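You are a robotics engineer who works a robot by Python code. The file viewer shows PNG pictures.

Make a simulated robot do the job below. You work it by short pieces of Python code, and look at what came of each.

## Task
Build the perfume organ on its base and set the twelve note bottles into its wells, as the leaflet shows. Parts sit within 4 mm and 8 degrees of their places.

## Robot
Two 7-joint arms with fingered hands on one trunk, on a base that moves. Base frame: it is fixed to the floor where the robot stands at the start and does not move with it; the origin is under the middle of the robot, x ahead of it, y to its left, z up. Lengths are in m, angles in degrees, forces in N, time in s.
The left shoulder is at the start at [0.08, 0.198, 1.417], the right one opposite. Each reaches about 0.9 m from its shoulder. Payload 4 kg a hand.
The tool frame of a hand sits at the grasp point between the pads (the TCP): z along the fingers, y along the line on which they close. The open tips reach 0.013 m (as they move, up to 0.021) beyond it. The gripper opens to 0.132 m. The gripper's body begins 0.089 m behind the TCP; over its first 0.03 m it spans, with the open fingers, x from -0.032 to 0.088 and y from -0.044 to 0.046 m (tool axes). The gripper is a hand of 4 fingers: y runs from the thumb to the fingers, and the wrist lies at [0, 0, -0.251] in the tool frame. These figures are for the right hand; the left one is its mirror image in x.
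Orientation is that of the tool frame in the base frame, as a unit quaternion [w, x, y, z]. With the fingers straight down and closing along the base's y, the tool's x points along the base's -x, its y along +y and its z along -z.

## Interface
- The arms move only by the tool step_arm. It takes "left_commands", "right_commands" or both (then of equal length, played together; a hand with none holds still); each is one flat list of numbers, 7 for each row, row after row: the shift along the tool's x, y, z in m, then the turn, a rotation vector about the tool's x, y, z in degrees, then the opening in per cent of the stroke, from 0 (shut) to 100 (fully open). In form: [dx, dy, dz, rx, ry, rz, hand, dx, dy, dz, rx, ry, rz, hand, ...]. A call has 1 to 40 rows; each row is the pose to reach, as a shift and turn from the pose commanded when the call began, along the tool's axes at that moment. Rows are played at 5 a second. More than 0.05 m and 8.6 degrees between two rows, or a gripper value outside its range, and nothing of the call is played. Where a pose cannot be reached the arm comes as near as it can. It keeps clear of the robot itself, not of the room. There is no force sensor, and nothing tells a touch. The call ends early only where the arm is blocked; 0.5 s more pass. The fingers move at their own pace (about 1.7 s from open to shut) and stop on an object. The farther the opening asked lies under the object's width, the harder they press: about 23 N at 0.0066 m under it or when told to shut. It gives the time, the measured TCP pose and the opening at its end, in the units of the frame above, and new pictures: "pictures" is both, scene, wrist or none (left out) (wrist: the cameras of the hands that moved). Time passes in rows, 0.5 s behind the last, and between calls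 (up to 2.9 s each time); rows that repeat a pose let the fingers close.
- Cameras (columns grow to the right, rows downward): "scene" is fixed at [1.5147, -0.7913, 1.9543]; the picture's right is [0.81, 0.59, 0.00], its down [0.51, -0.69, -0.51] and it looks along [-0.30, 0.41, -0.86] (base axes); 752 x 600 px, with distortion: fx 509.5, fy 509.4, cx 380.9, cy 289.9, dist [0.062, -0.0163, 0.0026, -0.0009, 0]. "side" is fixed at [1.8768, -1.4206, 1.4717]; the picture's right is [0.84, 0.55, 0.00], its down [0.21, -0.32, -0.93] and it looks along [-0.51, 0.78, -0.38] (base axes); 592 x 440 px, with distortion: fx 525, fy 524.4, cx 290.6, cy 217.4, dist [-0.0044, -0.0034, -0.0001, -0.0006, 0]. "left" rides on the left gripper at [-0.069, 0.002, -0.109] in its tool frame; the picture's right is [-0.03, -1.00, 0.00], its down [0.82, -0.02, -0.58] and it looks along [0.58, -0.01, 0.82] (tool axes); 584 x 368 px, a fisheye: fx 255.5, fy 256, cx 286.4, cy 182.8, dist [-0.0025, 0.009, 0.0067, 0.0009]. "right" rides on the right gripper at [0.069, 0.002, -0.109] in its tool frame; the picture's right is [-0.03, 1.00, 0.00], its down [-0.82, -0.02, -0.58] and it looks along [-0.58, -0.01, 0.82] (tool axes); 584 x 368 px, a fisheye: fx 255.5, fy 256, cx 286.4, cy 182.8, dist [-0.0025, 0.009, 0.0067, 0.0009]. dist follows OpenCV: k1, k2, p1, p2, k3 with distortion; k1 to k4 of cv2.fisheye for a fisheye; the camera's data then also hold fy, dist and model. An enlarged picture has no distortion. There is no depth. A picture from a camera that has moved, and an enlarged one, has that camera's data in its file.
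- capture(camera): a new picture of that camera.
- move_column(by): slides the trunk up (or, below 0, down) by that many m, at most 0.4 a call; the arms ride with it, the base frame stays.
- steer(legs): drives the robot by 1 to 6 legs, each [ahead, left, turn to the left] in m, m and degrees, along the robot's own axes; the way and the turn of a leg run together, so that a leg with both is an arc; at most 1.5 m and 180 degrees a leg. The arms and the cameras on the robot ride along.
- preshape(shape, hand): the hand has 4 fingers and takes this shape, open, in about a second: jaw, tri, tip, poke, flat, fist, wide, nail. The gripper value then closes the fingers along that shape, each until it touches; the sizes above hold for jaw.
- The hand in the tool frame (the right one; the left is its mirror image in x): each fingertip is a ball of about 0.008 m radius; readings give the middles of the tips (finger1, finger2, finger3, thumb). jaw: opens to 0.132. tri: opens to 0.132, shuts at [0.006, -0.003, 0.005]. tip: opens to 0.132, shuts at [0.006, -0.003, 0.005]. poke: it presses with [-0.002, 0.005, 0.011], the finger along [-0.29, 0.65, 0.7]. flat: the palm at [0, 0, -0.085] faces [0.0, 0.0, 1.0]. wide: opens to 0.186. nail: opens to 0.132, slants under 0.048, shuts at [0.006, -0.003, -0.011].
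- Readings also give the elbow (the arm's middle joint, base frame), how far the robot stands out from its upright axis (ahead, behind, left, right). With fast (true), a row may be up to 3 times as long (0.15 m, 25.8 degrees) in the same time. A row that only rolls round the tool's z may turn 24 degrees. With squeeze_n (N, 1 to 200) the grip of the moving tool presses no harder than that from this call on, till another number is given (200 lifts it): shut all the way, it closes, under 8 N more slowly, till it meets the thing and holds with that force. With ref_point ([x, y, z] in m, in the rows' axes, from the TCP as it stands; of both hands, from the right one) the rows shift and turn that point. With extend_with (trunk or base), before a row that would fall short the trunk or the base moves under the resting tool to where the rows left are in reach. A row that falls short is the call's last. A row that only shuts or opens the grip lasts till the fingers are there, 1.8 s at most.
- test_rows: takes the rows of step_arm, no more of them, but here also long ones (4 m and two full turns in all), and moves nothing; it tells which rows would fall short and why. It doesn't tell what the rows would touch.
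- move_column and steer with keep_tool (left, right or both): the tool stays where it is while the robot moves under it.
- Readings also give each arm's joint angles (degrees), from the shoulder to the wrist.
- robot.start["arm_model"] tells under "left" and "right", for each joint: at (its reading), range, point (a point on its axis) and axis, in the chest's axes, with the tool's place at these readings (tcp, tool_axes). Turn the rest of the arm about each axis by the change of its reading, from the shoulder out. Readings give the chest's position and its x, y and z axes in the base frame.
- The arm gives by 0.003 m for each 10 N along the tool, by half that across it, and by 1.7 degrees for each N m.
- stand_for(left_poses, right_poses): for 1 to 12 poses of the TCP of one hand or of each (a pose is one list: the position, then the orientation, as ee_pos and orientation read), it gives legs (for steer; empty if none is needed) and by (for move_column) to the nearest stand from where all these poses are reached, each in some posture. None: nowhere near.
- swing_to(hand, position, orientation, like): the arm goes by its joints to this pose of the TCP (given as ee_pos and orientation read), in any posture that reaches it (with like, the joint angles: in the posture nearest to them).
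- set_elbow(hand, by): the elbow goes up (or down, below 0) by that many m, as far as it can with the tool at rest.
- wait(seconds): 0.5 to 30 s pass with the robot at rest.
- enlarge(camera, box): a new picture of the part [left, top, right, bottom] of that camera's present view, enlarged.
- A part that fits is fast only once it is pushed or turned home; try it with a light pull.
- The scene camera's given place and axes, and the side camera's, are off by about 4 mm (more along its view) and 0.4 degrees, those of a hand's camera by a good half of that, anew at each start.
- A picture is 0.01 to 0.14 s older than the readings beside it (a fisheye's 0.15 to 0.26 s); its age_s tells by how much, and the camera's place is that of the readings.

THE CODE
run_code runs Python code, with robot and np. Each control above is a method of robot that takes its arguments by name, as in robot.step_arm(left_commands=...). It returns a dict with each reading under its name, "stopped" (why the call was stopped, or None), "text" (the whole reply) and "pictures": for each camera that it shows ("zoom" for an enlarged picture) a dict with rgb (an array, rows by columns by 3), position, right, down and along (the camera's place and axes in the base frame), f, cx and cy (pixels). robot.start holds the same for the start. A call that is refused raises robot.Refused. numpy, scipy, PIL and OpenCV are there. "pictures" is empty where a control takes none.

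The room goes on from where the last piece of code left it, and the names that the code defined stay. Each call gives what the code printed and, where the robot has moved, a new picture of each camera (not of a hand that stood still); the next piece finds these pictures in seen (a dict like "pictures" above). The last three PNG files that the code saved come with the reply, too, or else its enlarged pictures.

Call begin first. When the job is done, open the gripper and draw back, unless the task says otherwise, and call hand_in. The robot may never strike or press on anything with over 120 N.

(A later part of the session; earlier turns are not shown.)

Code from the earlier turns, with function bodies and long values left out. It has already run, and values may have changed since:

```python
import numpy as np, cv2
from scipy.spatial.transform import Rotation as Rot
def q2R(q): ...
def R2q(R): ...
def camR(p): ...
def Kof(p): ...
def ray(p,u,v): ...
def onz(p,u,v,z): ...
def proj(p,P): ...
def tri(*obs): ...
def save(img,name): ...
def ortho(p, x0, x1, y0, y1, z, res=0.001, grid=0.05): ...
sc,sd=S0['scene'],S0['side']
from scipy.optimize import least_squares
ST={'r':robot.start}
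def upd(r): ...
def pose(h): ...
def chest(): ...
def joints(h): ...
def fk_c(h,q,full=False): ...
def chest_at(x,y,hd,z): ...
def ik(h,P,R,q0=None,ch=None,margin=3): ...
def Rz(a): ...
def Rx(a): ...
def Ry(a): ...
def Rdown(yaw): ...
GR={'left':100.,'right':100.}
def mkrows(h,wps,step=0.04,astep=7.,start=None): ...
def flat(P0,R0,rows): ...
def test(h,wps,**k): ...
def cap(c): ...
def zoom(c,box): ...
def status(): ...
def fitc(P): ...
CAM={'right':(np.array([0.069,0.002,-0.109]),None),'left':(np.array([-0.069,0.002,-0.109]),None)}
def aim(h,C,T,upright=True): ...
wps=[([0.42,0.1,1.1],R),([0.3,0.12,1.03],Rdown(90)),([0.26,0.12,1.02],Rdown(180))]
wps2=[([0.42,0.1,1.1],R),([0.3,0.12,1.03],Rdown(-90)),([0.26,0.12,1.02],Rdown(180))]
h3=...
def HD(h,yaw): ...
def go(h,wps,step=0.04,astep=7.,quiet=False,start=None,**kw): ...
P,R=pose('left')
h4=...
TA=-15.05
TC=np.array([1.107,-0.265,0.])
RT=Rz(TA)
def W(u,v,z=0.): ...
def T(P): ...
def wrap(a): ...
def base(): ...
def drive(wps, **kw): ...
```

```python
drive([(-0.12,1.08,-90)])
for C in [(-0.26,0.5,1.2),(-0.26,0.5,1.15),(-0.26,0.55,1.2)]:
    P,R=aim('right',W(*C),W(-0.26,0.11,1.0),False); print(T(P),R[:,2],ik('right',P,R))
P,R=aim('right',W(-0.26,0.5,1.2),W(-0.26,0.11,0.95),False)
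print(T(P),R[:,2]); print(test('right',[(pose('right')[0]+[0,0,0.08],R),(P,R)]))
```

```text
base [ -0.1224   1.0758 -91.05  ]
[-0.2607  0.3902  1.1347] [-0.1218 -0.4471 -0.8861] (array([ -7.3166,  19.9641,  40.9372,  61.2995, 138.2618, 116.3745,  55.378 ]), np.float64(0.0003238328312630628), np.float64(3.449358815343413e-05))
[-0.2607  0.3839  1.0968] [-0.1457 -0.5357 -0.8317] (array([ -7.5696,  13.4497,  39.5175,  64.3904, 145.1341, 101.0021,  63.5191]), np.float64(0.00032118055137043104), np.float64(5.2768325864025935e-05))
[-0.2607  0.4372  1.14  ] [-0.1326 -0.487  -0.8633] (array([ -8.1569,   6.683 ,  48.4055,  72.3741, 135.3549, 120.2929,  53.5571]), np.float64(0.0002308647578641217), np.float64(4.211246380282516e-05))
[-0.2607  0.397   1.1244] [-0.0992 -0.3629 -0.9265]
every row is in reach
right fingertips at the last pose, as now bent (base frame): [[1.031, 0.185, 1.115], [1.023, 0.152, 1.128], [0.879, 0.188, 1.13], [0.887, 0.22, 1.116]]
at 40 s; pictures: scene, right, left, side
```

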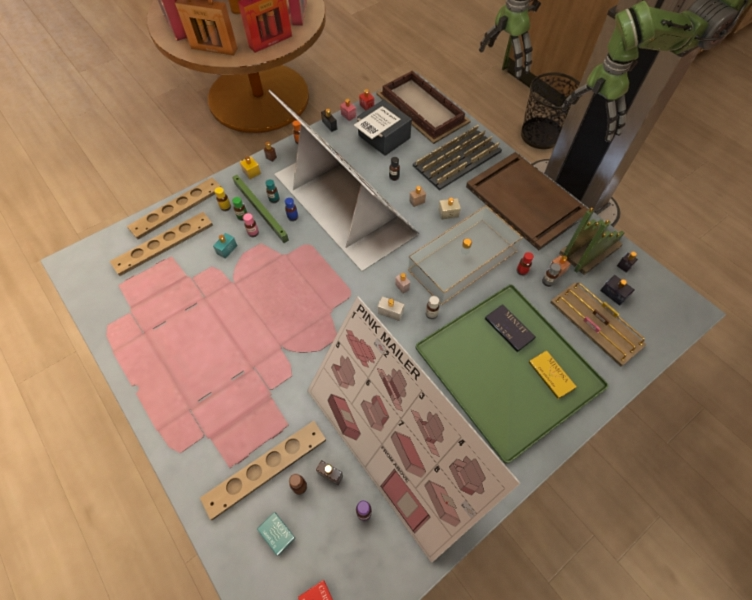

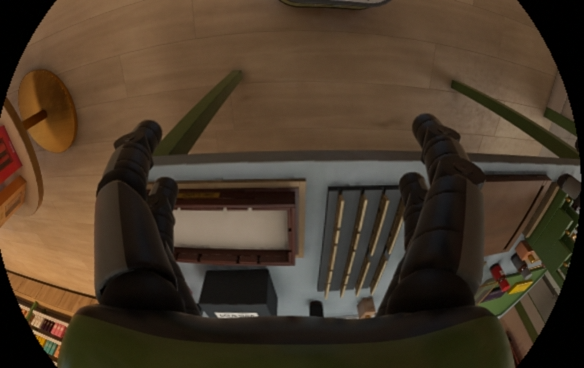

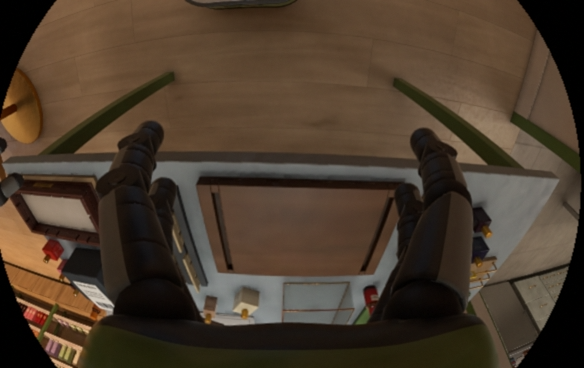

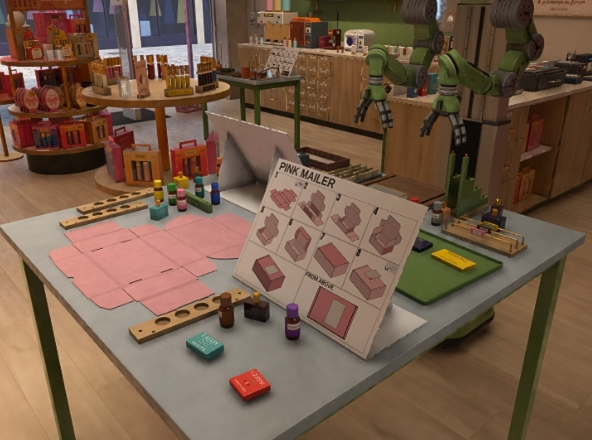

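```python
P,R=aim('right',W(-0.26,0.47,1.18),W(-0.26,0.11,1.0),False)
go('right',[(pose('right')[0]+[0,0,0.08],R),(P,R)])
p=cap('right'); save(cv2.resize(p['rgb'][::-1,::-1],None,fx=2,fy=2,interpolation=cv2.INTER_CUBIC),'a.png')
```

```text
right at [0.9436 0.1515 1.1168] err mm [-5.   1.6  1. ] deg 0.3 w 0.1316 q [-6.9, 27.0, 30.9, 61.0, 141.6, 110.2, 58.3]
at 44 s; pictures: scene, right, left, side, a.png
```

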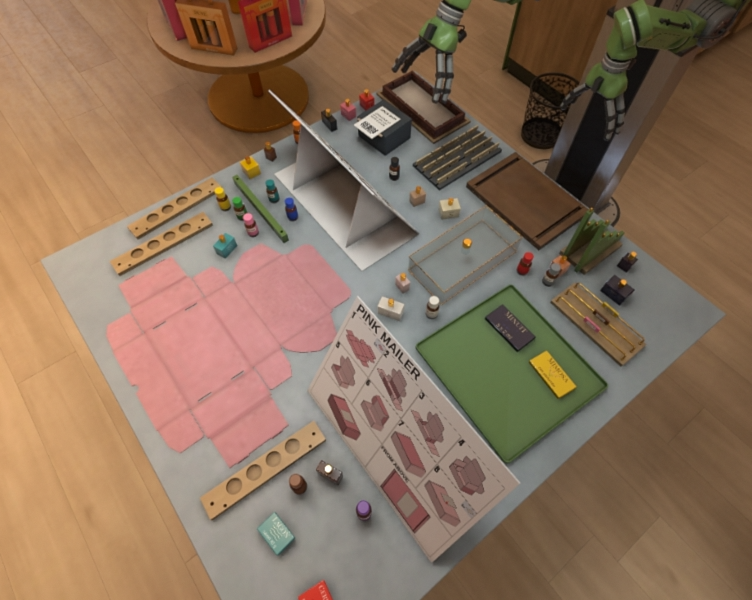

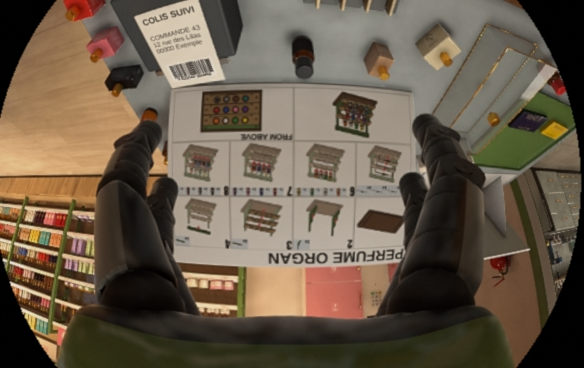

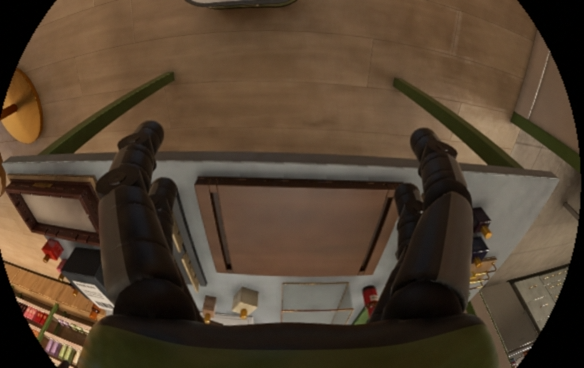

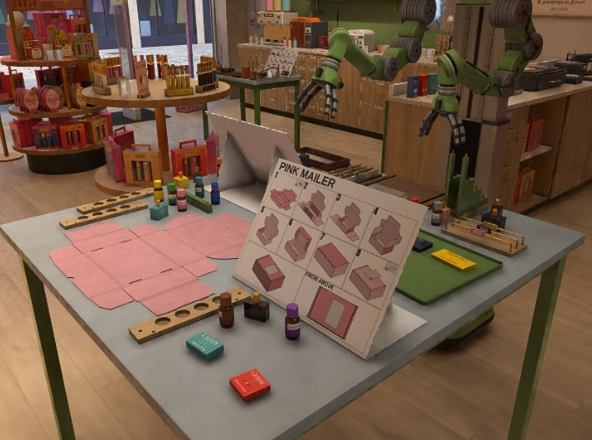

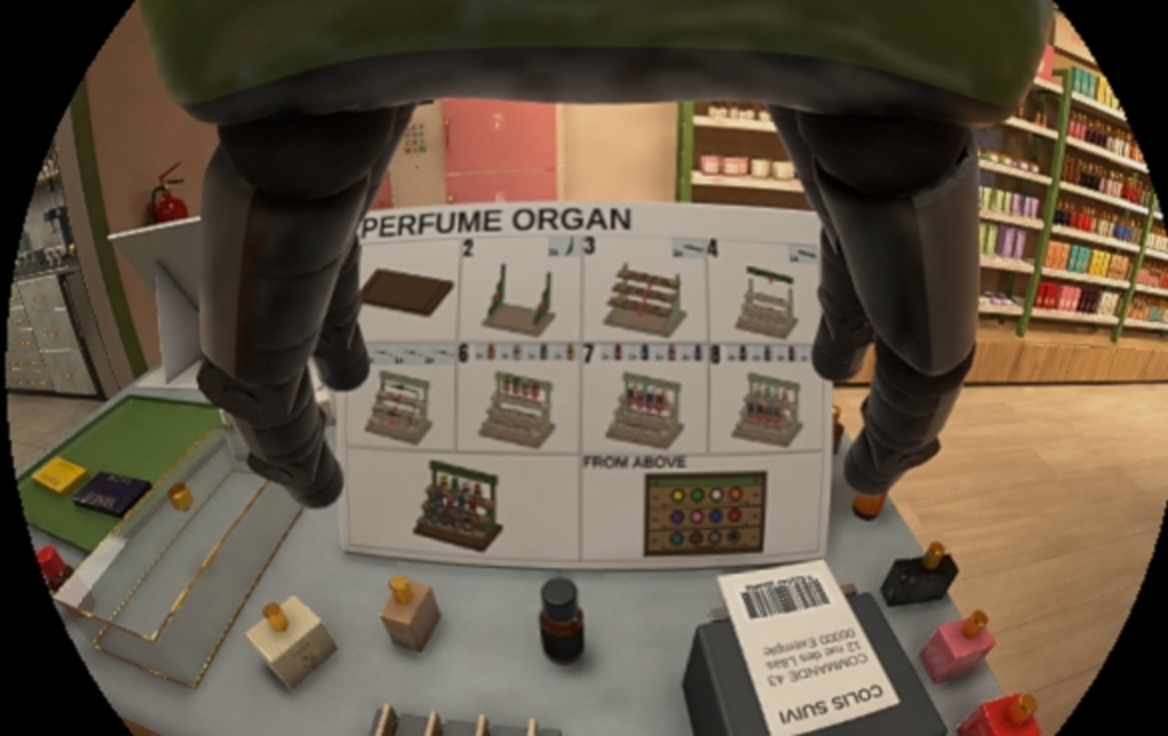

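```python
def zz(c,box): return zoom(c,box)['rgb'][::-1,::-1]
def pad(ims):
    H=max(i.shape[0] for i in ims); return np.hstack([np.pad(i,((0,H-i.shape[0]),(0,4),(0,0))) for i in ims])
save(pad([zz('right',[345,190,415,255]),zz('right',[288,190,358,255]),zz('right',[226,190,296,255])]),'a.png')
save(pad([zz('right',[166,190,236,255]),zz('right',[348,137,418,202]),zz('right',[288,137,358,202])]),'b.png')
save(pad([zz('right',[226,137,296,202]),zz('right',[166,137,236,202]),zz('right',[322,82,387,147])]),'c.png')
```

```text
at 44 s; pictures: a.png, b.png, c.png
```

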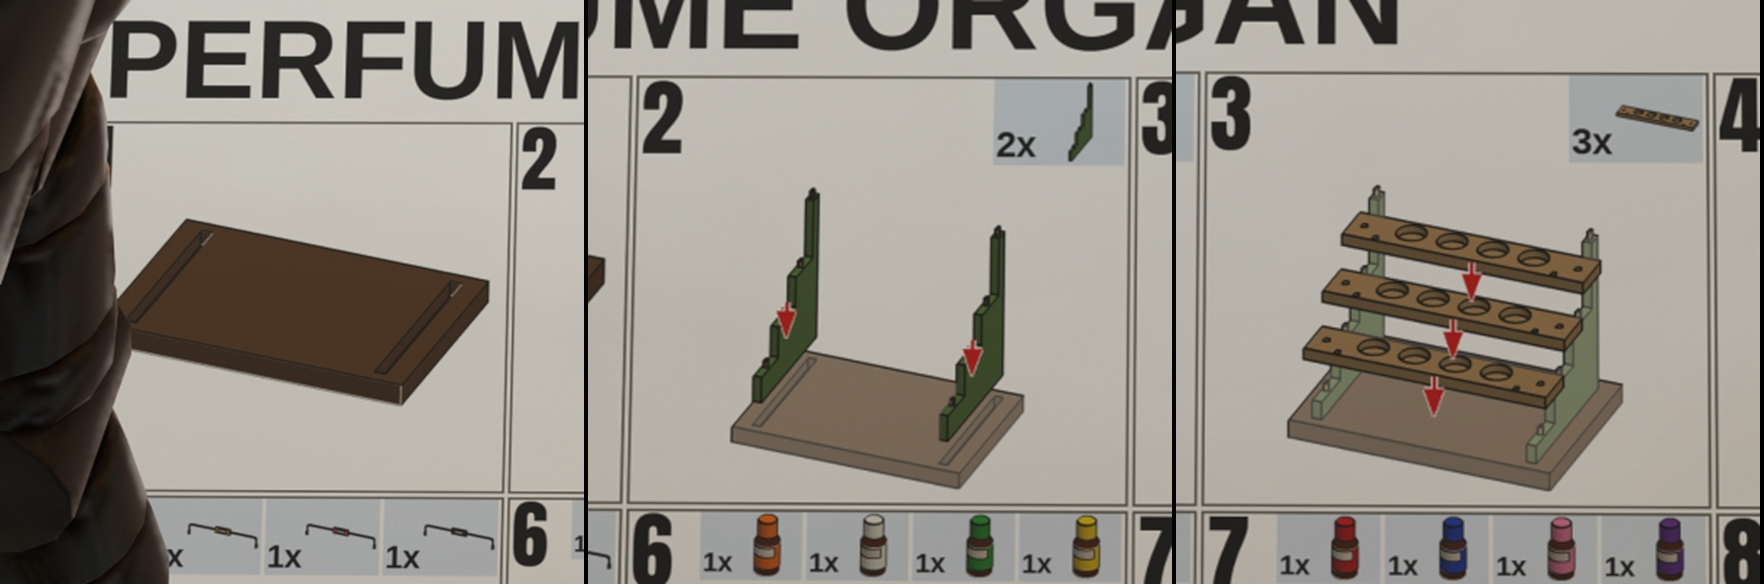

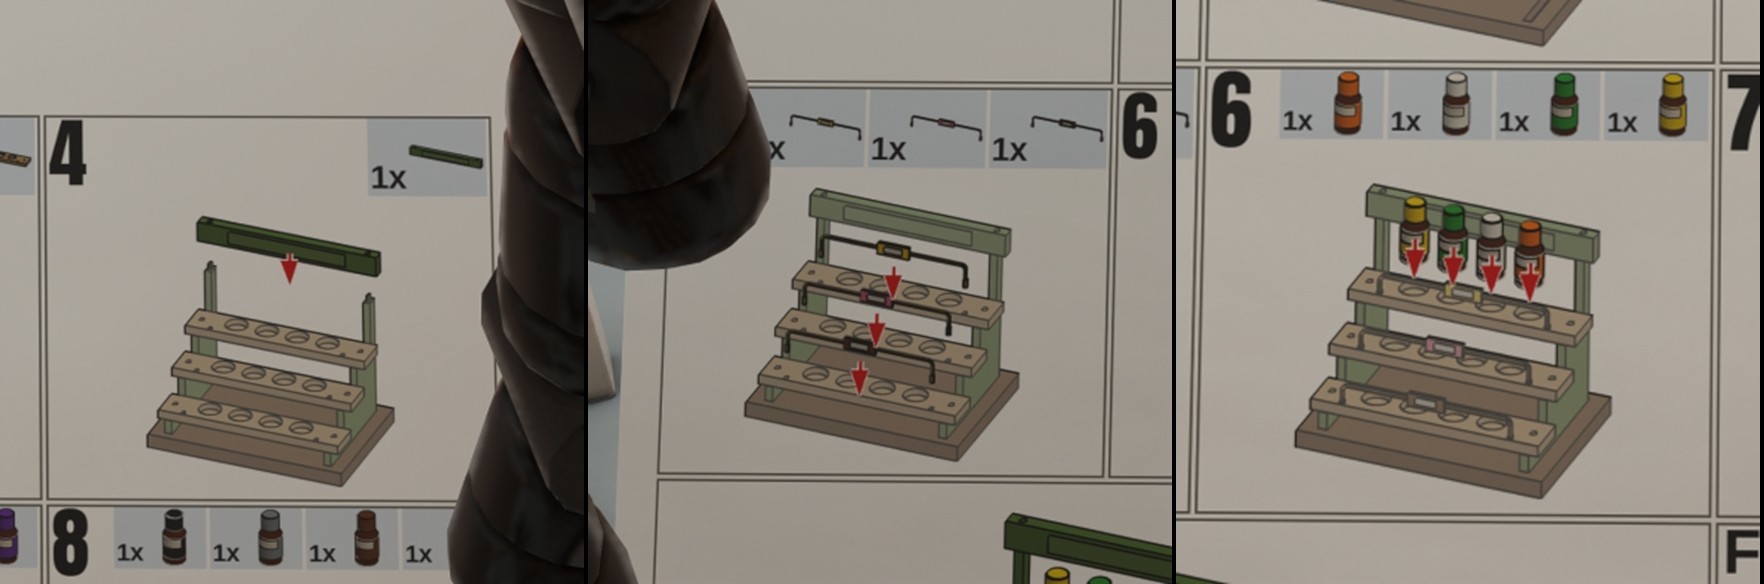

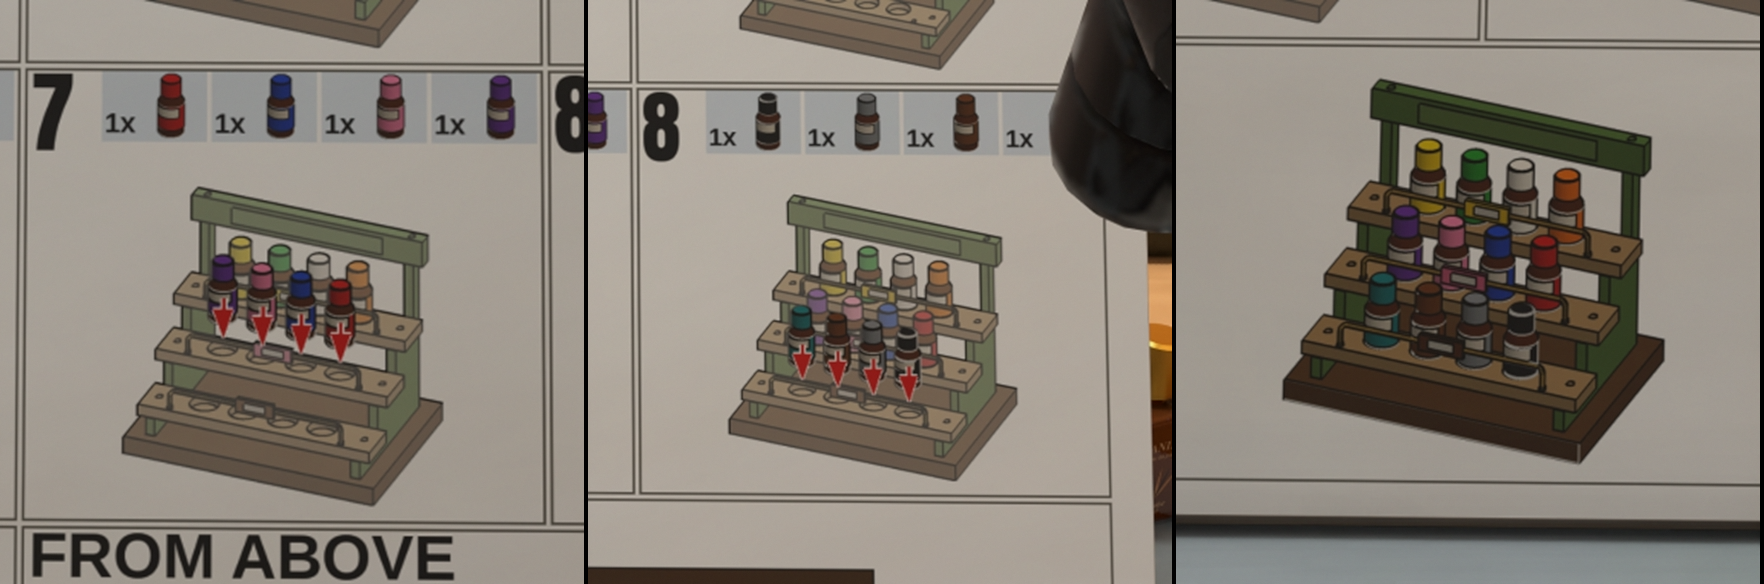

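```python
save(pad([zz('right',[196,78,268,150]),zz('right',[355,195,410,250])]),'a.png')
save(pad([zz('left',[185,130,405,330]),zoom('scene',[455,140,600,260])['rgb']]),'b.png')
status()
```

```text
time 43.7
robot x, y, heading [1.2677, 0.8059, -106.1]
stands out [0.754, 0.275, 0.275, 0.275]
chest position [1.2672, 0.8058, 1.4331]
trunk travel left (down, up) [-0.842, -0.002]
left_ee_pos [1.3202, 0.4076, 1.0209]
left_joint angles [-7.1, -43.6, 72.7, 84.8, 118.0, 150.6, 35.0]
left_elbow [1.4385, 0.6816, 1.1803]
left_grip_width 0.1316
right_ee_pos [0.9436, 0.1515, 1.1168]
right_joint angles [-6.9, 27.0, 30.9, 61.0, 141.6, 110.2, 58.3]
right_elbow [1.0201, 0.5529, 1.2241]
right_grip_width 0.1316
at 44 s; pictures: a.png, b.png
```

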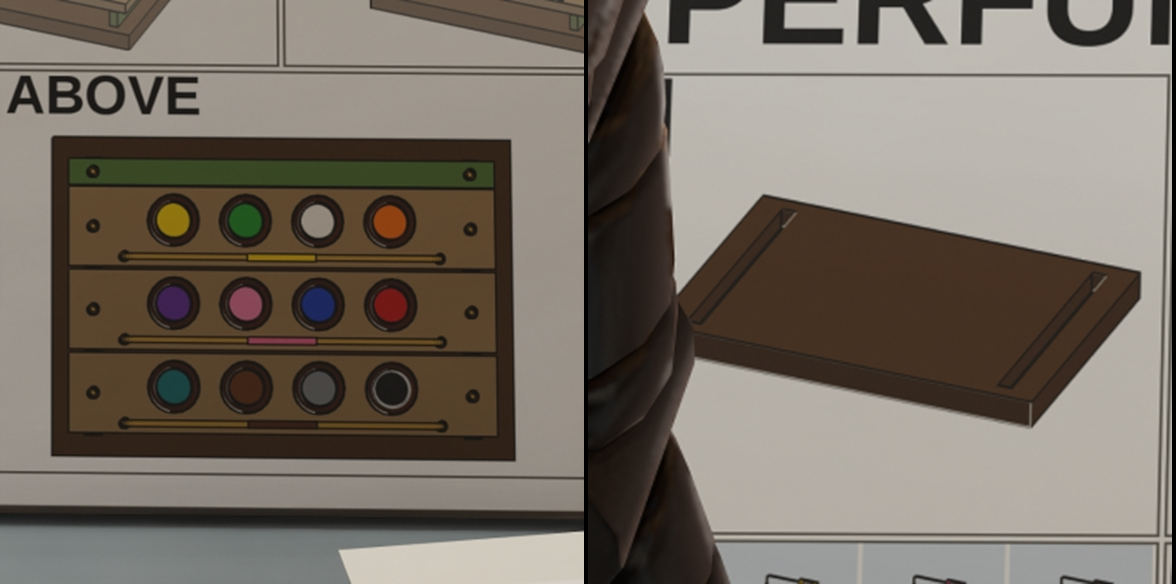

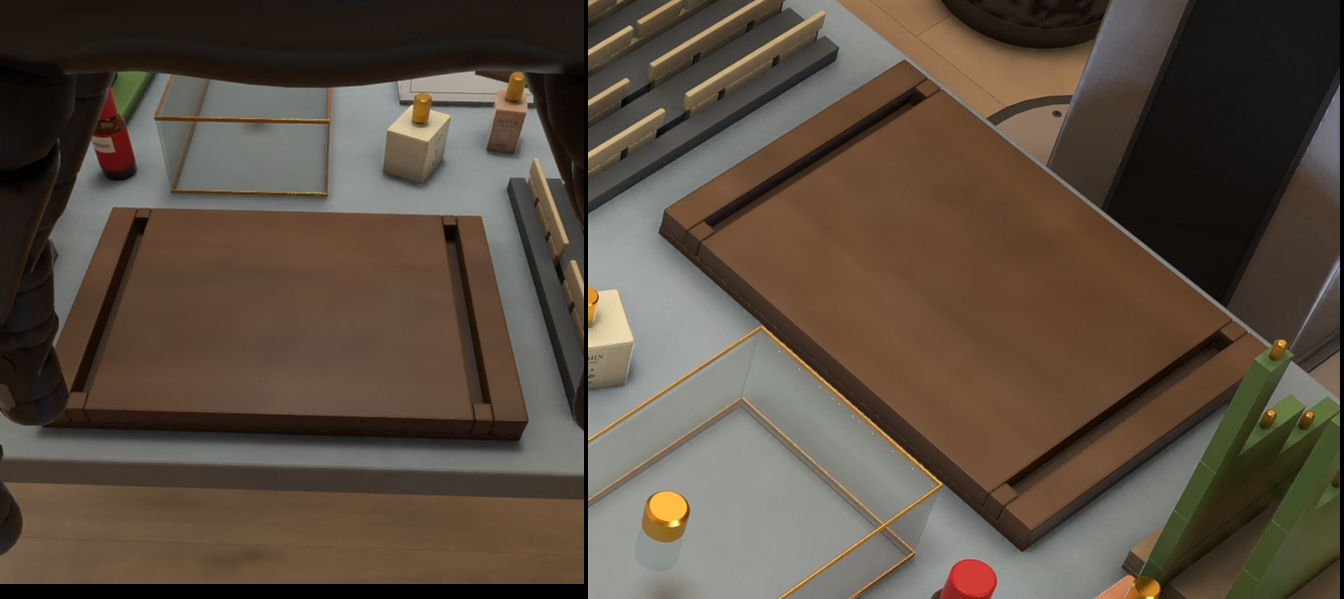

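```python
def camoff(h,p,r):
    P,R=np.array(r[h+'_ee_pos']),q2R(r[h+'_orientation'])
    return R.T@(p['position']-P)*1000, np.degrees(Rot.from_matrix((R@CAM[h][1]).T@camR(p)).as_rotvec())
r=robot.capture(camera='right'); print(r.keys()); print(r['text'])
for i in range(3):
    r=upd(robot.wait(seconds=0.5)); p=cap('right'); print(r['right_ee_pos'],r['right_orientation'],p['position'],*camoff('right',p,r))
P,R=pose('right')
for i in range(8):
    r=upd(robot.step_arm(right_commands=[0,0.01*(-1)**i,0,0,0,0,100],pictures='wrist')); p=r['pictures']['right']; p2=cap('right'); z=zoom('right',[200,100,300,200])
    print(r['time'],r['right_ee_pos'],r['right_orientation'],p['position'],p2['position'],z['position'],*camoff('right',p,r))
print({a:(b if a!='rgb' else b.shape) for a,b in z.items()})
```

```text
dict_keys(['stopped', 'text', 'taken', 'pictures'])
taken
[0.9429, 0.1523, 1.1178] [0.148, 0.762, 0.599, -0.195] [0.9736 0.2618 1.1808] [  70.1066    3.2346 -109.4364] [-0.0345 -0.1118 -0.1446]
[0.9429, 0.1523, 1.1179] [0.148, 0.762, 0.599, -0.195] [0.9736 0.2619 1.1809] [  70.1922    3.2108 -109.4824] [-0.0314 -0.1105 -0.14  ]
[0.9429, 0.1521, 1.1177] [0.148, 0.762, 0.599, -0.195] [0.9736 0.2616 1.1808] [  70.0592    3.2338 -109.5245] [-0.0188 -0.1126 -0.144 ]
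46.3 [0.9544, 0.1508, 1.1171] [0.149, 0.762, 0.6, -0.194] [0.9829 0.2592 1.1802] [0.9829 0.2592 1.1802] [0.9829 0.2592 1.1802] [  68.7314    1.755  -108.7076] [-0.1164 -0.2874 -0.0848]
47.1 [0.9448, 0.1522, 1.1178] [0.149, 0.762, 0.6, -0.194] [0.9724 0.2611 1.1806] [0.9724 0.2611 1.1806] [0.9724 0.2611 1.1806] [  69.1171    0.7642 -108.5682] [ 0.0092 -0.2317 -0.0717]
47.8 [0.9528, 0.1509, 1.1194] [0.148, 0.762, 0.6, -0.195] [0.9819 0.2608 1.1806] [0.9819 0.2608 1.1806] [0.9819 0.2608 1.1806] [  71.0035    1.7502 -107.8225] [-0.0895 -0.1224  0.0026]
48.3 [0.9444, 0.1521, 1.1169] [0.149, 0.762, 0.6, -0.194] [0.9735 0.2611 1.1807] [0.9735 0.2611 1.1807] [0.9735 0.2611 1.1807] [  69.0362    2.1925 -109.6697] [-0.1223 -0.1952 -0.0572]
49.0 [0.956, 0.1508, 1.1181] [0.148, 0.762, 0.599, -0.195] [0.9847 0.2596 1.1812] [0.9847 0.2596 1.1812] [0.9847 0.2596 1.1812] [  69.0485    1.4581 -108.9629] [-0.0648 -0.1128  0.0252]
49.6 [0.9453, 0.1539, 1.119] [0.149, 0.762, 0.6, -0.194] [0.9731 0.2622 1.1804] [0.9731 0.2622 1.1804] [0.9731 0.2622 1.1804] [  69.3084    1.1082 -107.0832] [-0.0473 -0.3115 -0.048 ]
50.2 [0.9563, 0.1496, 1.117] [0.148, 0.762, 0.599, -0.195] [0.9843 0.2586 1.1796] [0.9843 0.2586 1.1796] [0.9843 0.2586 1.1796] [  69.3129    0.7346 -108.5308] [-0.1194 -0.1473 -0.0496]
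50.9 [0.9479, 0.1532, 1.1167] [0.149, 0.762, 0.6, -0.194] [0.9732 0.2627 1.1807] [0.9732 0.2627 1.1807] [0.9732 0.2627 1.1807] [  68.59     -1.6192 -109.6318] [-0.0605 -0.2529 -0.1811]
{'position': array([0.9732, 0.2627, 1.1807]), 'right': array([ 0.9662, -0.2581,  0.0022]), 'down': array([-0.1166, -0.4289,  0.8958]), 'along': array([-0.2303, -0.8657, -0.4445]), 'f': 1389.0, 'cx': 507.3, 'cy': 485.9, 'age_s': 0.168, 'rgb': (584, 584, 3)}
at 51 s; pictures: scene, side, 066_zoom.png, 069_zoom.png, 072_zoom.png
```

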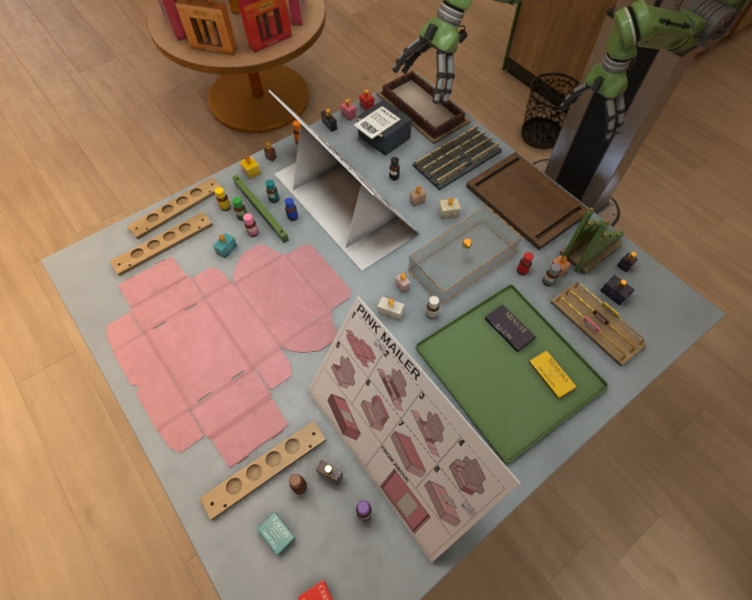

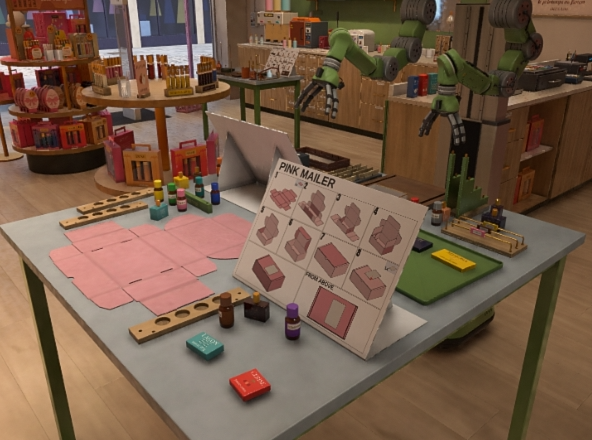

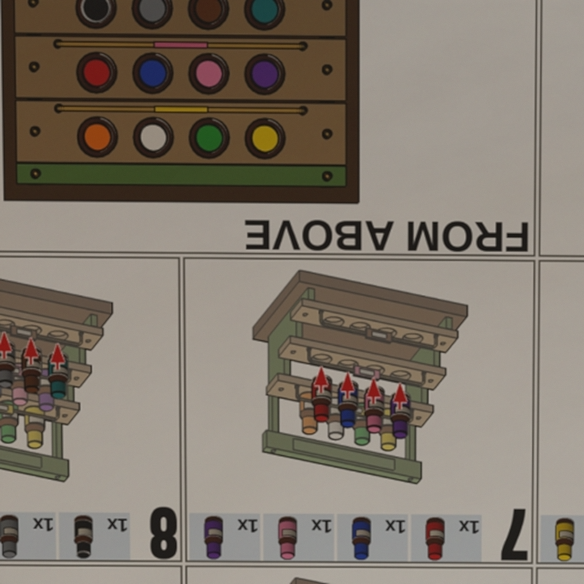

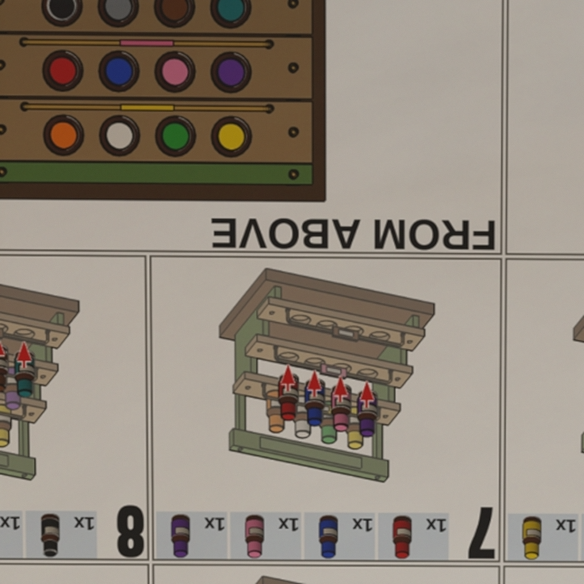

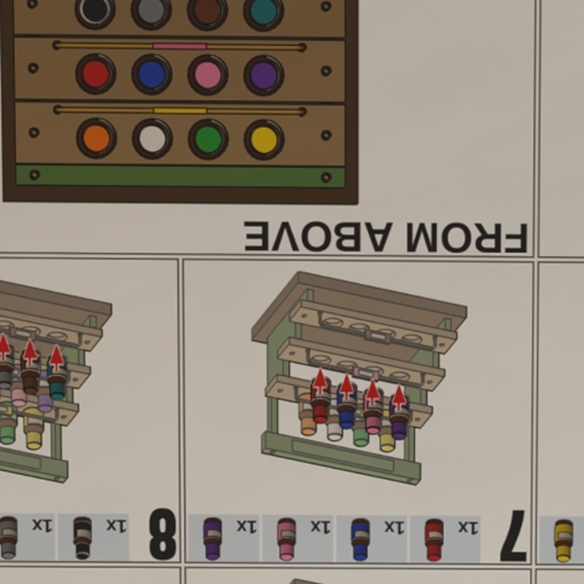

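```python
p=cap('right')
X,res=tri((p,178,42),(sc,376,123)); print(X,res,T(X))
LAB=X
def zoomat(c,P,size,p=None):
    p=p or cap(c); u,v=proj(p,P)[0]; H,Wd=p['rgb'].shape[:2]
    l=int(np.clip(u-size/2,0,Wd-size)); t=int(np.clip(v-size/2,0,H-size))
    return zoom(c,[l,t,l+size,t+size])
def lookpose(h,P,yaw,tilt,roll=0,dist=0.24,ang=22):
    # tool yaw in the table frame; the point is seen 'ang' deg from the tool z, at dist from the camera
    R=Rz(TA+yaw)@Ry(-tilt)@Rx(roll)@HD(h,0)
    s=-1 if h=='right' else 1
    d=np.array([s*np.sin(np.radians(ang)),0,np.cos(np.radians(ang))])
    return np.array(P)-R@(CAM[h][0]+d*dist),R
views=[(-90,15,0),(-90,-10,0),(-130,0,10),(-170,0,0),(-200,0,-10),(-130,15,-20),(-90,10,20),(-50,0,0),(-10,0,10),(-50,15,-15)]
for v in views:
    P,R=lookpose('right',LAB,*v); q,e,ea=ik('right',P,R); print(v,T(P),np.round(q),round(e,1),round(ea,1))
```

```text
[0.8109 0.1511 0.9282] [0.0044, 0.0044] [-0.394   0.325   0.9282]
(-90, 15, 0) [-0.3961  0.3765  1.0322] [  7.  37.  21.  46. 148. 108.  48.] 0.0 0.0
(-90, -10, 0) [-0.3961  0.3278  1.0442] [  5.  78. -12.  19. 149.  97.  54.] 29.4 13.8
(-130, 0, 10) [-0.396   0.3565  1.0399] [  9.  68.  -4.  24. 158. 100.  88.] 0.0 0.0
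(-170, 0, 0) [-0.3718  0.331   1.042 ] [  3.  78. -12.  19. 152.  93. 138.] 13.8 6.4
(-200, 0, -10) [-0.3785  0.3005  1.0406] [  5.  78. -12.  19. 155.  92. 167.] 38.3 17.5
(-130, 15, -20) [-0.3336  0.3395  1.0263] [ -8.  75. -12.  19. 128.  94. 114.] 18.1 8.4
(-90, 10, 20) [-0.4349  0.3659  1.0288] [ 16.  63. -12.  45. 161. 110.  37.] 11.9 5.6
(-50, 0, 0) [-0.4103  0.3411  1.042 ] [  7.  78. -12.  19. 152.  94.  14.] 11.7 5.4
(-10, 0, 10) [-0.4203  0.3074  1.0399] [  7.  78. -12.  19. 153.  92. -26.] 37.9 17.4
(-50, 15, -15) [-0.4056  0.3814  1.029 ] [  7.  27.  27.  52. 149. 103.  12.] 0.0 0.0
at 51 s; pictures: none, as the robot has not moved
```

```python
go('right',[(W(-0.33,0.58,1.08),Rz(TA-90)@Ry(-15)@HD('right',0))])
drive([(-0.2,0.93,-90)])
def calviews(h,views,target):
    out=[]
    for v in views:
        P,R=lookpose(h,target,*v); q,e,ea=ik(h,P,R)
        if e>1 or ea>0.5: print('skip',v); continue
        if not go(h,[(P,R)],quiet=True): break
        r=upd(robot.wait(seconds=0.7)); p=cap(h); z=zoomat(h,target,130,p)
        out.append(dict(r=r,p=p,z=z,v=v))
    return out
CR=calviews('right',views,LAB)
print(len(CR)); 
for c in CR: print(*camoff('right',c['p'],c['r']))
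save(np.vstack([pad([cv2.resize(c['z']['rgb'],(292,292)) for c in (CR+CR)[i:i+5]]) for i in (0,5)]),'a.png')
```

```text
right at [0.9356 0.3777 1.0823] err mm [-3.3 -3.1  2.3] deg 0.5 w 0.1316 q [0.5, -16.0, 57.6, 85.5, 121.8, 145.5, 30.7]
base [ -0.2007   0.9331 -90.15  ]
10
[  68.7195    0.7321 -109.3533] [ 0.1894 -0.1906  0.0327]
[  69.6671    1.9429 -110.5232] [-0.0167 -0.0712 -0.1022]
[  69.798     0.4835 -110.5286] [ 0.0246 -0.266   0.0826]
[  69.4007   -0.5271 -110.2   ] [ 0.1251 -0.1593  0.0941]
[  67.503     2.7956 -110.0603] [-0.0775 -0.0983 -0.1215]
[  69.5329    2.5313 -109.3213] [-0.0598 -0.063  -0.0595]
[  70.2318    1.2058 -110.989 ] [-0.0334 -0.1615 -0.1098]
[  71.0764    1.0836 -109.6855] [-0.1439 -0.0738 -0.0386]
[  68.4852    1.842  -109.4601] [-0.0914 -0.084  -0.0277]
[  69.4335    0.8966 -108.4237] [-0.0154 -0.0215 -0.0414]
at 82 s; pictures: scene, right, left, side, a.png
```

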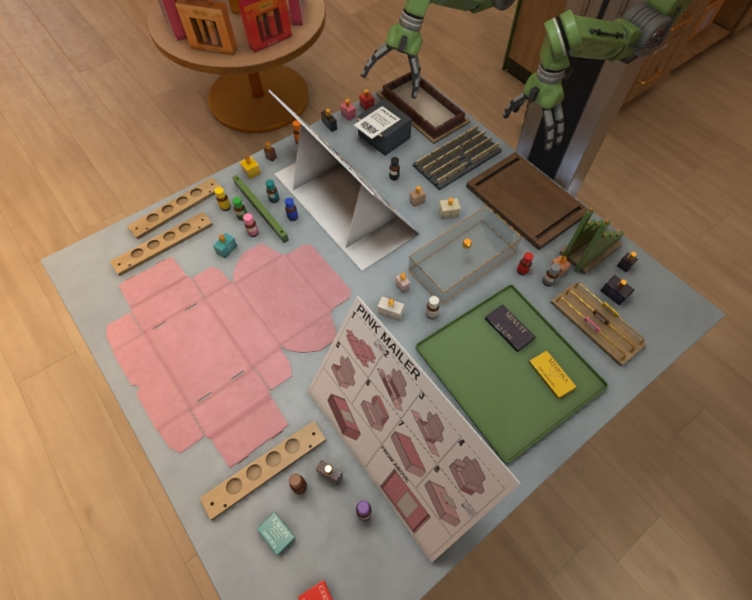

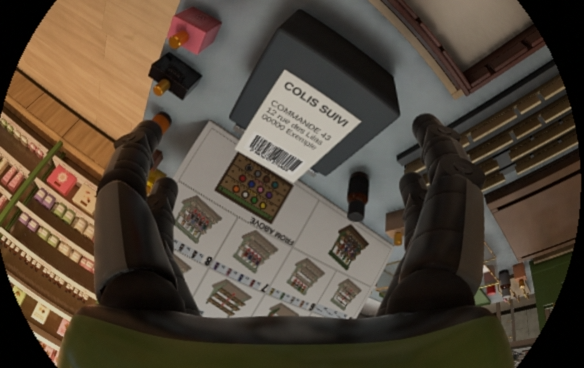

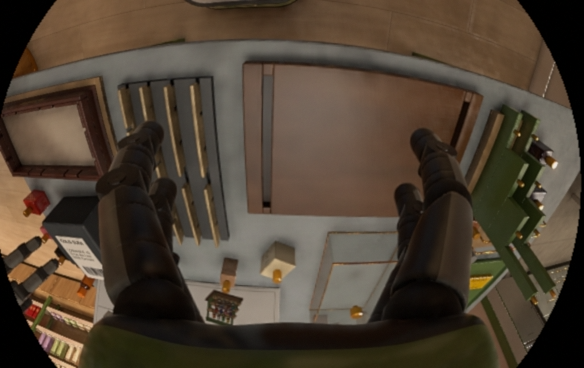

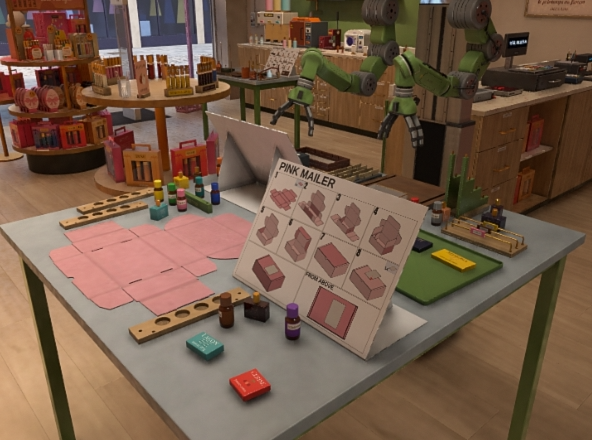

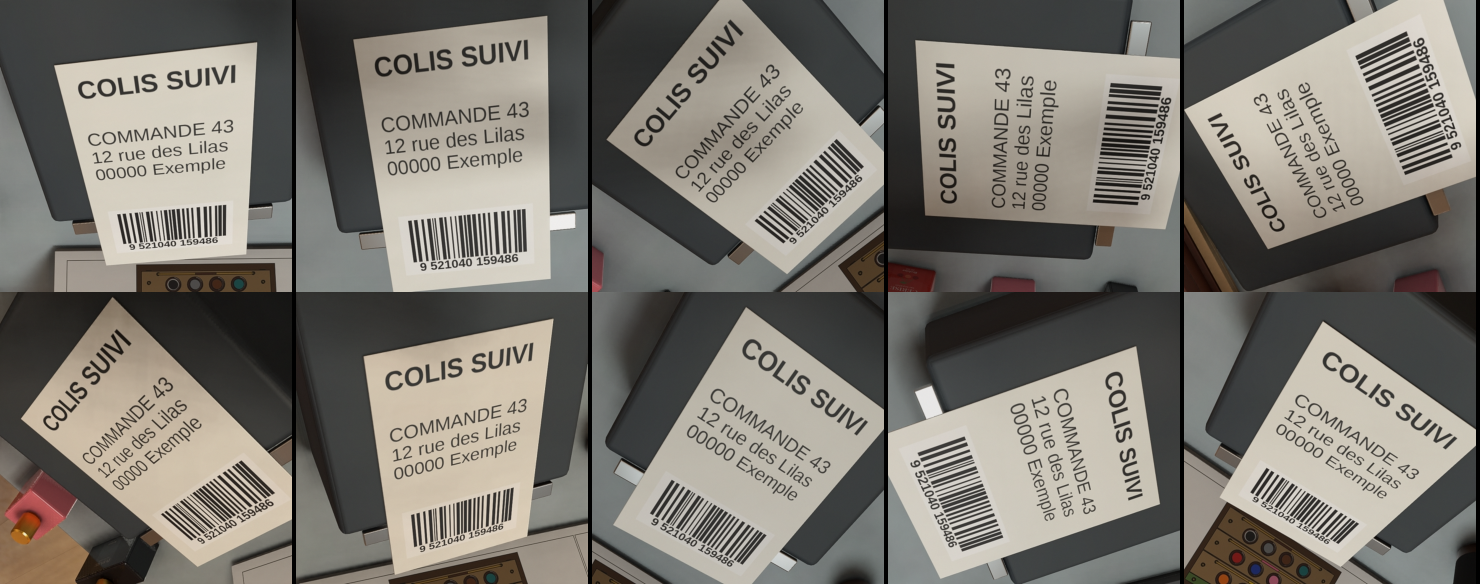

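```python
def tuck(h,d=0.37,z=1.03,side=0.16,yaw=0):
    u,v,hd=base(); s=1 if h=='left' else -1
    P=W(u,v,0)+Rz(TA+hd)@np.array([d,s*side,z]); return P,HD(h,TA+hd+yaw)
go('right',[tuck('right',side=0.22)])
drive([(-0.55,0.93,-90)])
viewsL=[(-180-a,b,-c) for a,b,c in views]
CL=calviews('left',viewsL,LAB)
print(len(CL))
for c in CL: print(*camoff('left',c['p'],c['r']))
go('left',[tuck('left')])
import pickle; pickle.dump((CR,CL),open('/workdir/cal.pkl','wb'))
```

```text
right at [0.8452 0.384  1.0319] err mm [-1.1 -5.   1.9] deg 0.3 w 0.1316 q [4.2, -46.0, 78.0, 81.7, 117.7, 150.6, 23.6]
base [ -0.5516   0.9276 -89.55  ]
10
[ -67.7977    0.8788 -108.4943] [ 0.0356  0.18   -0.0982]
[ -69.5728   -0.0482 -107.9083] [ 0.0251  0.1477 -0.0356]
[ -69.3692   -0.2814 -109.0668] [0.0613 0.0762 0.0218]
[ -69.2102   -0.3018 -109.905 ] [0.097  0.0641 0.0222]
[ -69.0852   -0.5263 -107.7754] [0.0871 0.1047 0.0066]
[ -69.1187    1.2034 -107.6701] [0.0664 0.0965 0.0694]
[ -69.5269    2.286  -111.1541] [ 0.0119  0.2913 -0.0304]
[ -70.1627    3.8994 -109.4911] [-0.0647  0.2315  0.1389]
[ -69.0039    2.9115 -108.104 ] [ 0.1255  0.1486 -0.1663]
[ -69.4077    1.7309 -112.5998] [0.1447 0.2213 0.1037]
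left at [0.8753 0.3762 1.0305] err mm [-1.2  0.5  0.5] deg 0.4 w 0.1316 q [-7.6, -45.7, 77.0, 82.8, 116.9, 151.3, 34.9]
at 116 s; pictures: scene, right, left, side, 151_zoom.png, 155_zoom.png, 159_zoom.png
```

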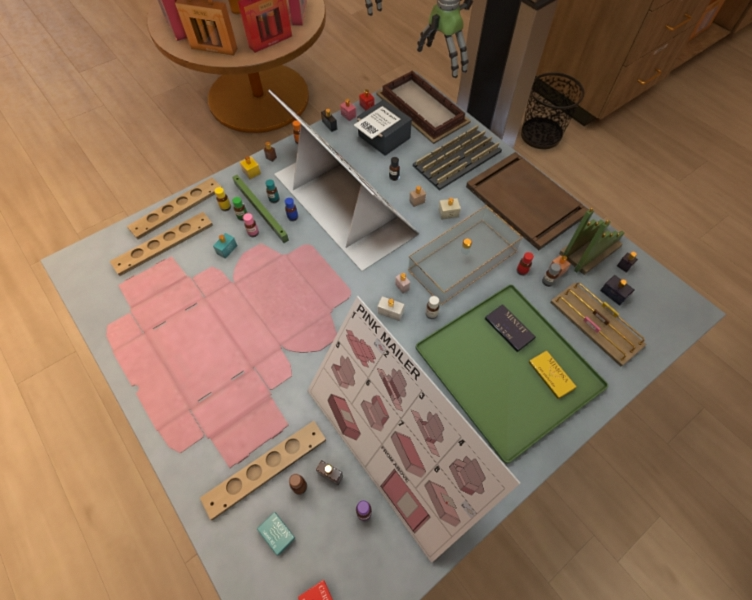

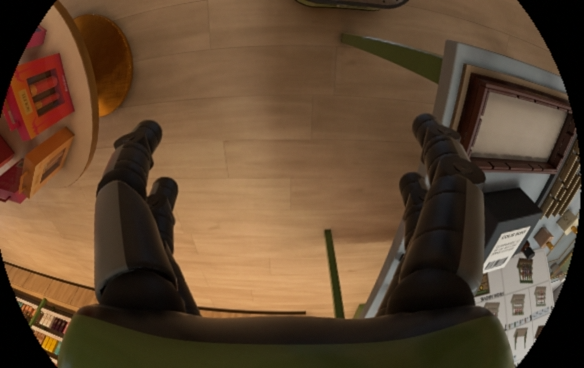

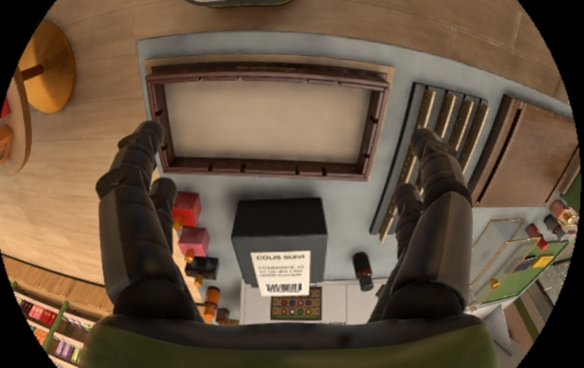

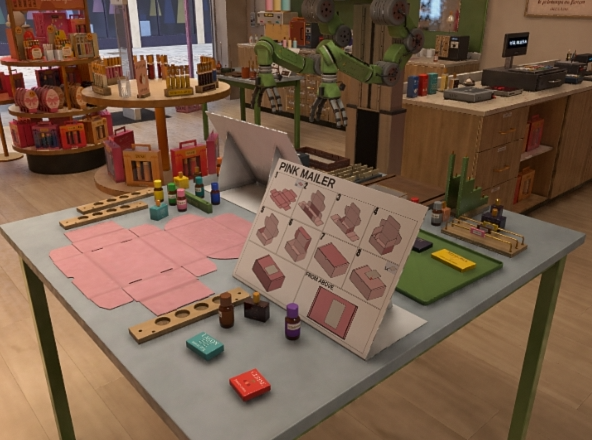

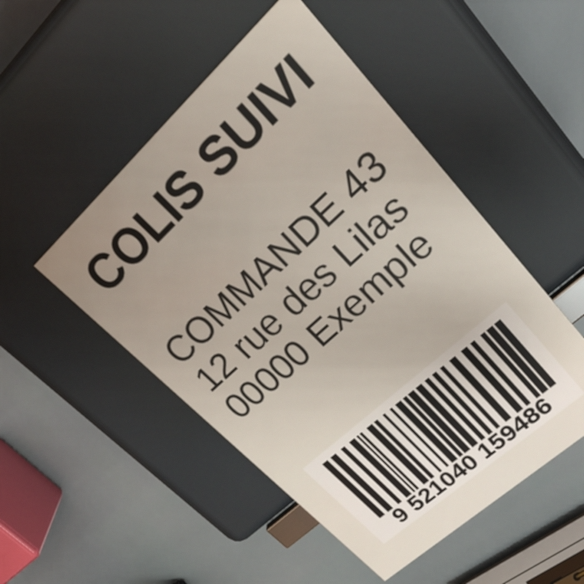

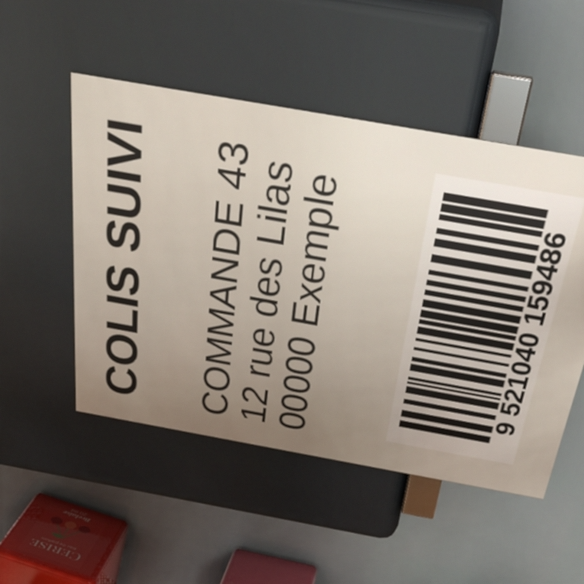

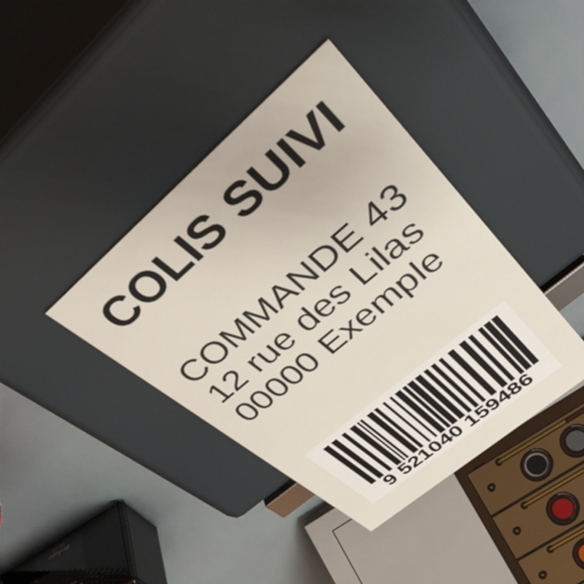

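```python
allv=[('right',c) for c in CR]+[('left',c) for c in CL]
sift=cv2.SIFT_create()
gray=lambda z: cv2.cvtColor(z['rgb'],cv2.COLOR_RGB2GRAY)
ref=gray(CR[1]['z'])
mask=np.zeros_like(ref); poly=np.array([[125,85],[495,42],[500,545],[198,575]]); cv2.fillPoly(mask,[poly],255)
k0,d0=sift.detectAndCompute(ref,mask)
grid=np.array([[x,y] for x in (200,320,450) for y in (110,260,400,520)],np.float32)
def hp(g): g=g.astype(np.float32); return cv2.GaussianBlur(g,(0,0),1.2)/(cv2.GaussianBlur(g,(0,0),12)+5)
OBS=[]
for h,c in allv:
    g=gray(c['z']); k,d=sift.detectAndCompute(g,None)
    m=[a for a,b in cv2.BFMatcher().knnMatch(d0,d,k=2) if a.distance<0.8*b.distance]
    H,inl=cv2.findHomography(np.float32([k0[a.queryIdx].pt for a in m]),np.float32([k[a.trainIdx].pt for a in m]),cv2.RANSAC,2.5)
    wg=cv2.warpPerspective(g,H,(584,584),flags=cv2.WARP_INVERSE_MAP|cv2.INTER_CUBIC,borderMode=cv2.BORDER_REPLICATE)
    vm=cv2.warpPerspective(np.full_like(g,255),H,(584,584),flags=cv2.WARP_INVERSE_MAP)
    mm=cv2.erode(mask&vm,np.ones((21,21),np.uint8))
    cc,H2=cv2.findTransformECC(hp(ref),hp(wg),np.eye(3,dtype=np.float32),cv2.MOTION_HOMOGRAPHY,(3,60,1e-6),mm,1)
    H=H@H2; OBS.append(cv2.perspectiveTransform(grid[None],H)[0]); print(inl.sum(),round(cc,3),end='; ')
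def corr(p,x):
    R=camR(p); u,_,vt=np.linalg.svd(R); R=u@vt
    q=dict(p); q['position']=p['position']+R@x[:3]; R2=R@Rot.from_rotvec(x[3:6]).as_matrix()
    q['right'],q['down'],q['along']=R2.T; return q
X0=np.array([tri(*[(c['z'],*o[j]) for (h,c),o in zip(allv,OBS)])[0] for j in range(len(grid))])
def res(x,pv=False):
    X=x[12:12+3*len(grid)].reshape(-1,3); out=[]
    for i,((h,c),o) in enumerate(zip(allv,OBS)):
        q=corr(c['z'],x[:6] if h=='right' else x[6:12])
        if pv: q=corr(q,x[48+6*i:54+6*i])
        out.append((proj(q,X)-o).ravel())
    out=np.concatenate(out)
    if pv: out=np.r_[out/0.3,(x[48:].reshape(-1,6)/np.array([.0003]*3+[.001]*3)).ravel()]
    return np.r_[out,x[:12]/np.array(([.003]*3+[.005]*3)*2)]
s=least_squares(res,np.r_[np.zeros(12),X0.ravel()],x_scale=1e-3)
print('\nrms0',np.sqrt(np.mean(res(np.r_[np.zeros(12),X0.ravel()])**2)),'rms',np.sqrt(np.mean(s.fun**2)))
print(s.x[:12].reshape(2,6)*np.array([1000]*3+[57.3]*3))
print(np.round(s.fun[:-12].reshape(20,-1,2).mean(1),1).T)
s2=least_squares(lambda x:res(x,True),np.r_[s.x,np.zeros(120)],x_scale=1e-3)
print(s2.x[:12].reshape(2,6)*np.array([1000]*3+[57.3]*3)); print(s2.x[48:].reshape(-1,6).std(0)*np.array([1000]*3+[57.3]*3), np.sqrt(np.mean(s2.fun[:480]**2))*0.3)
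print(T(s2.x[12:48].reshape(-1,3)))
```

```text
334 0.998; 706 1.0; 383 0.999; 414 0.997; 407 0.999; 233 0.997; 271 0.998; 420 0.998; 376 0.999; 266 0.998; 301 0.998; 490 0.999; 385 0.998; 399 0.999; 368 0.999; 202 0.998; 255 0.998; 415 0.998; 384 0.998; 244 0.997; 
rms0 6.23003196683475 rms 2.477195149789335
[[ -2.3433   6.3183 -17.792   -0.0696   0.4918  -0.5517]
 [ -2.4654   4.6452 -21.3708   0.1558   0.5088  -0.6099]]
[[ 0.6 -0.8  2.9  0.8 -5.5 -1.7  2.5  1.8 -1.8  1.2 -0.9 -4.4 -0.5  0.5  1.  -1.   1.3  2.   3.9 -1.9]
 [ 0.6 -1.   0.8 -1.  -0.7 -0.9  0.2 -1.6 -3.   6.6 -4.1  2.8  0.4 -2.9  1.4  0.5 -0.9  1.3  4.7 -3.3]]
[[ 0.2446  2.2209  1.8049  0.0677 -0.139  -0.1363]
 [-1.4098 -0.9829 -1.6832 -0.0885  0.0939 -0.1346]]
[0.3542 0.4219 0.4251 0.0532 0.0432 0.0449] 0.060598862829487364
[[-0.4122  0.3661  0.9357]
 [-0.4136  0.3366  0.9357]
 [-0.4152  0.3057  0.9356]
 [-0.4166  0.276   0.9356]
 [-0.3882  0.3655  0.9357]
 [-0.3882  0.3361  0.9357]
 [-0.3882  0.3051  0.9356]
 [-0.3882  0.2755  0.9356]
 [-0.3622  0.3649  0.9357]
 [-0.3607  0.3355  0.9357]
 [-0.3591  0.3046  0.9356]
 [-0.3575  0.275   0.9356]]
at 116 s; pictures: none, as the robot has not moved
```

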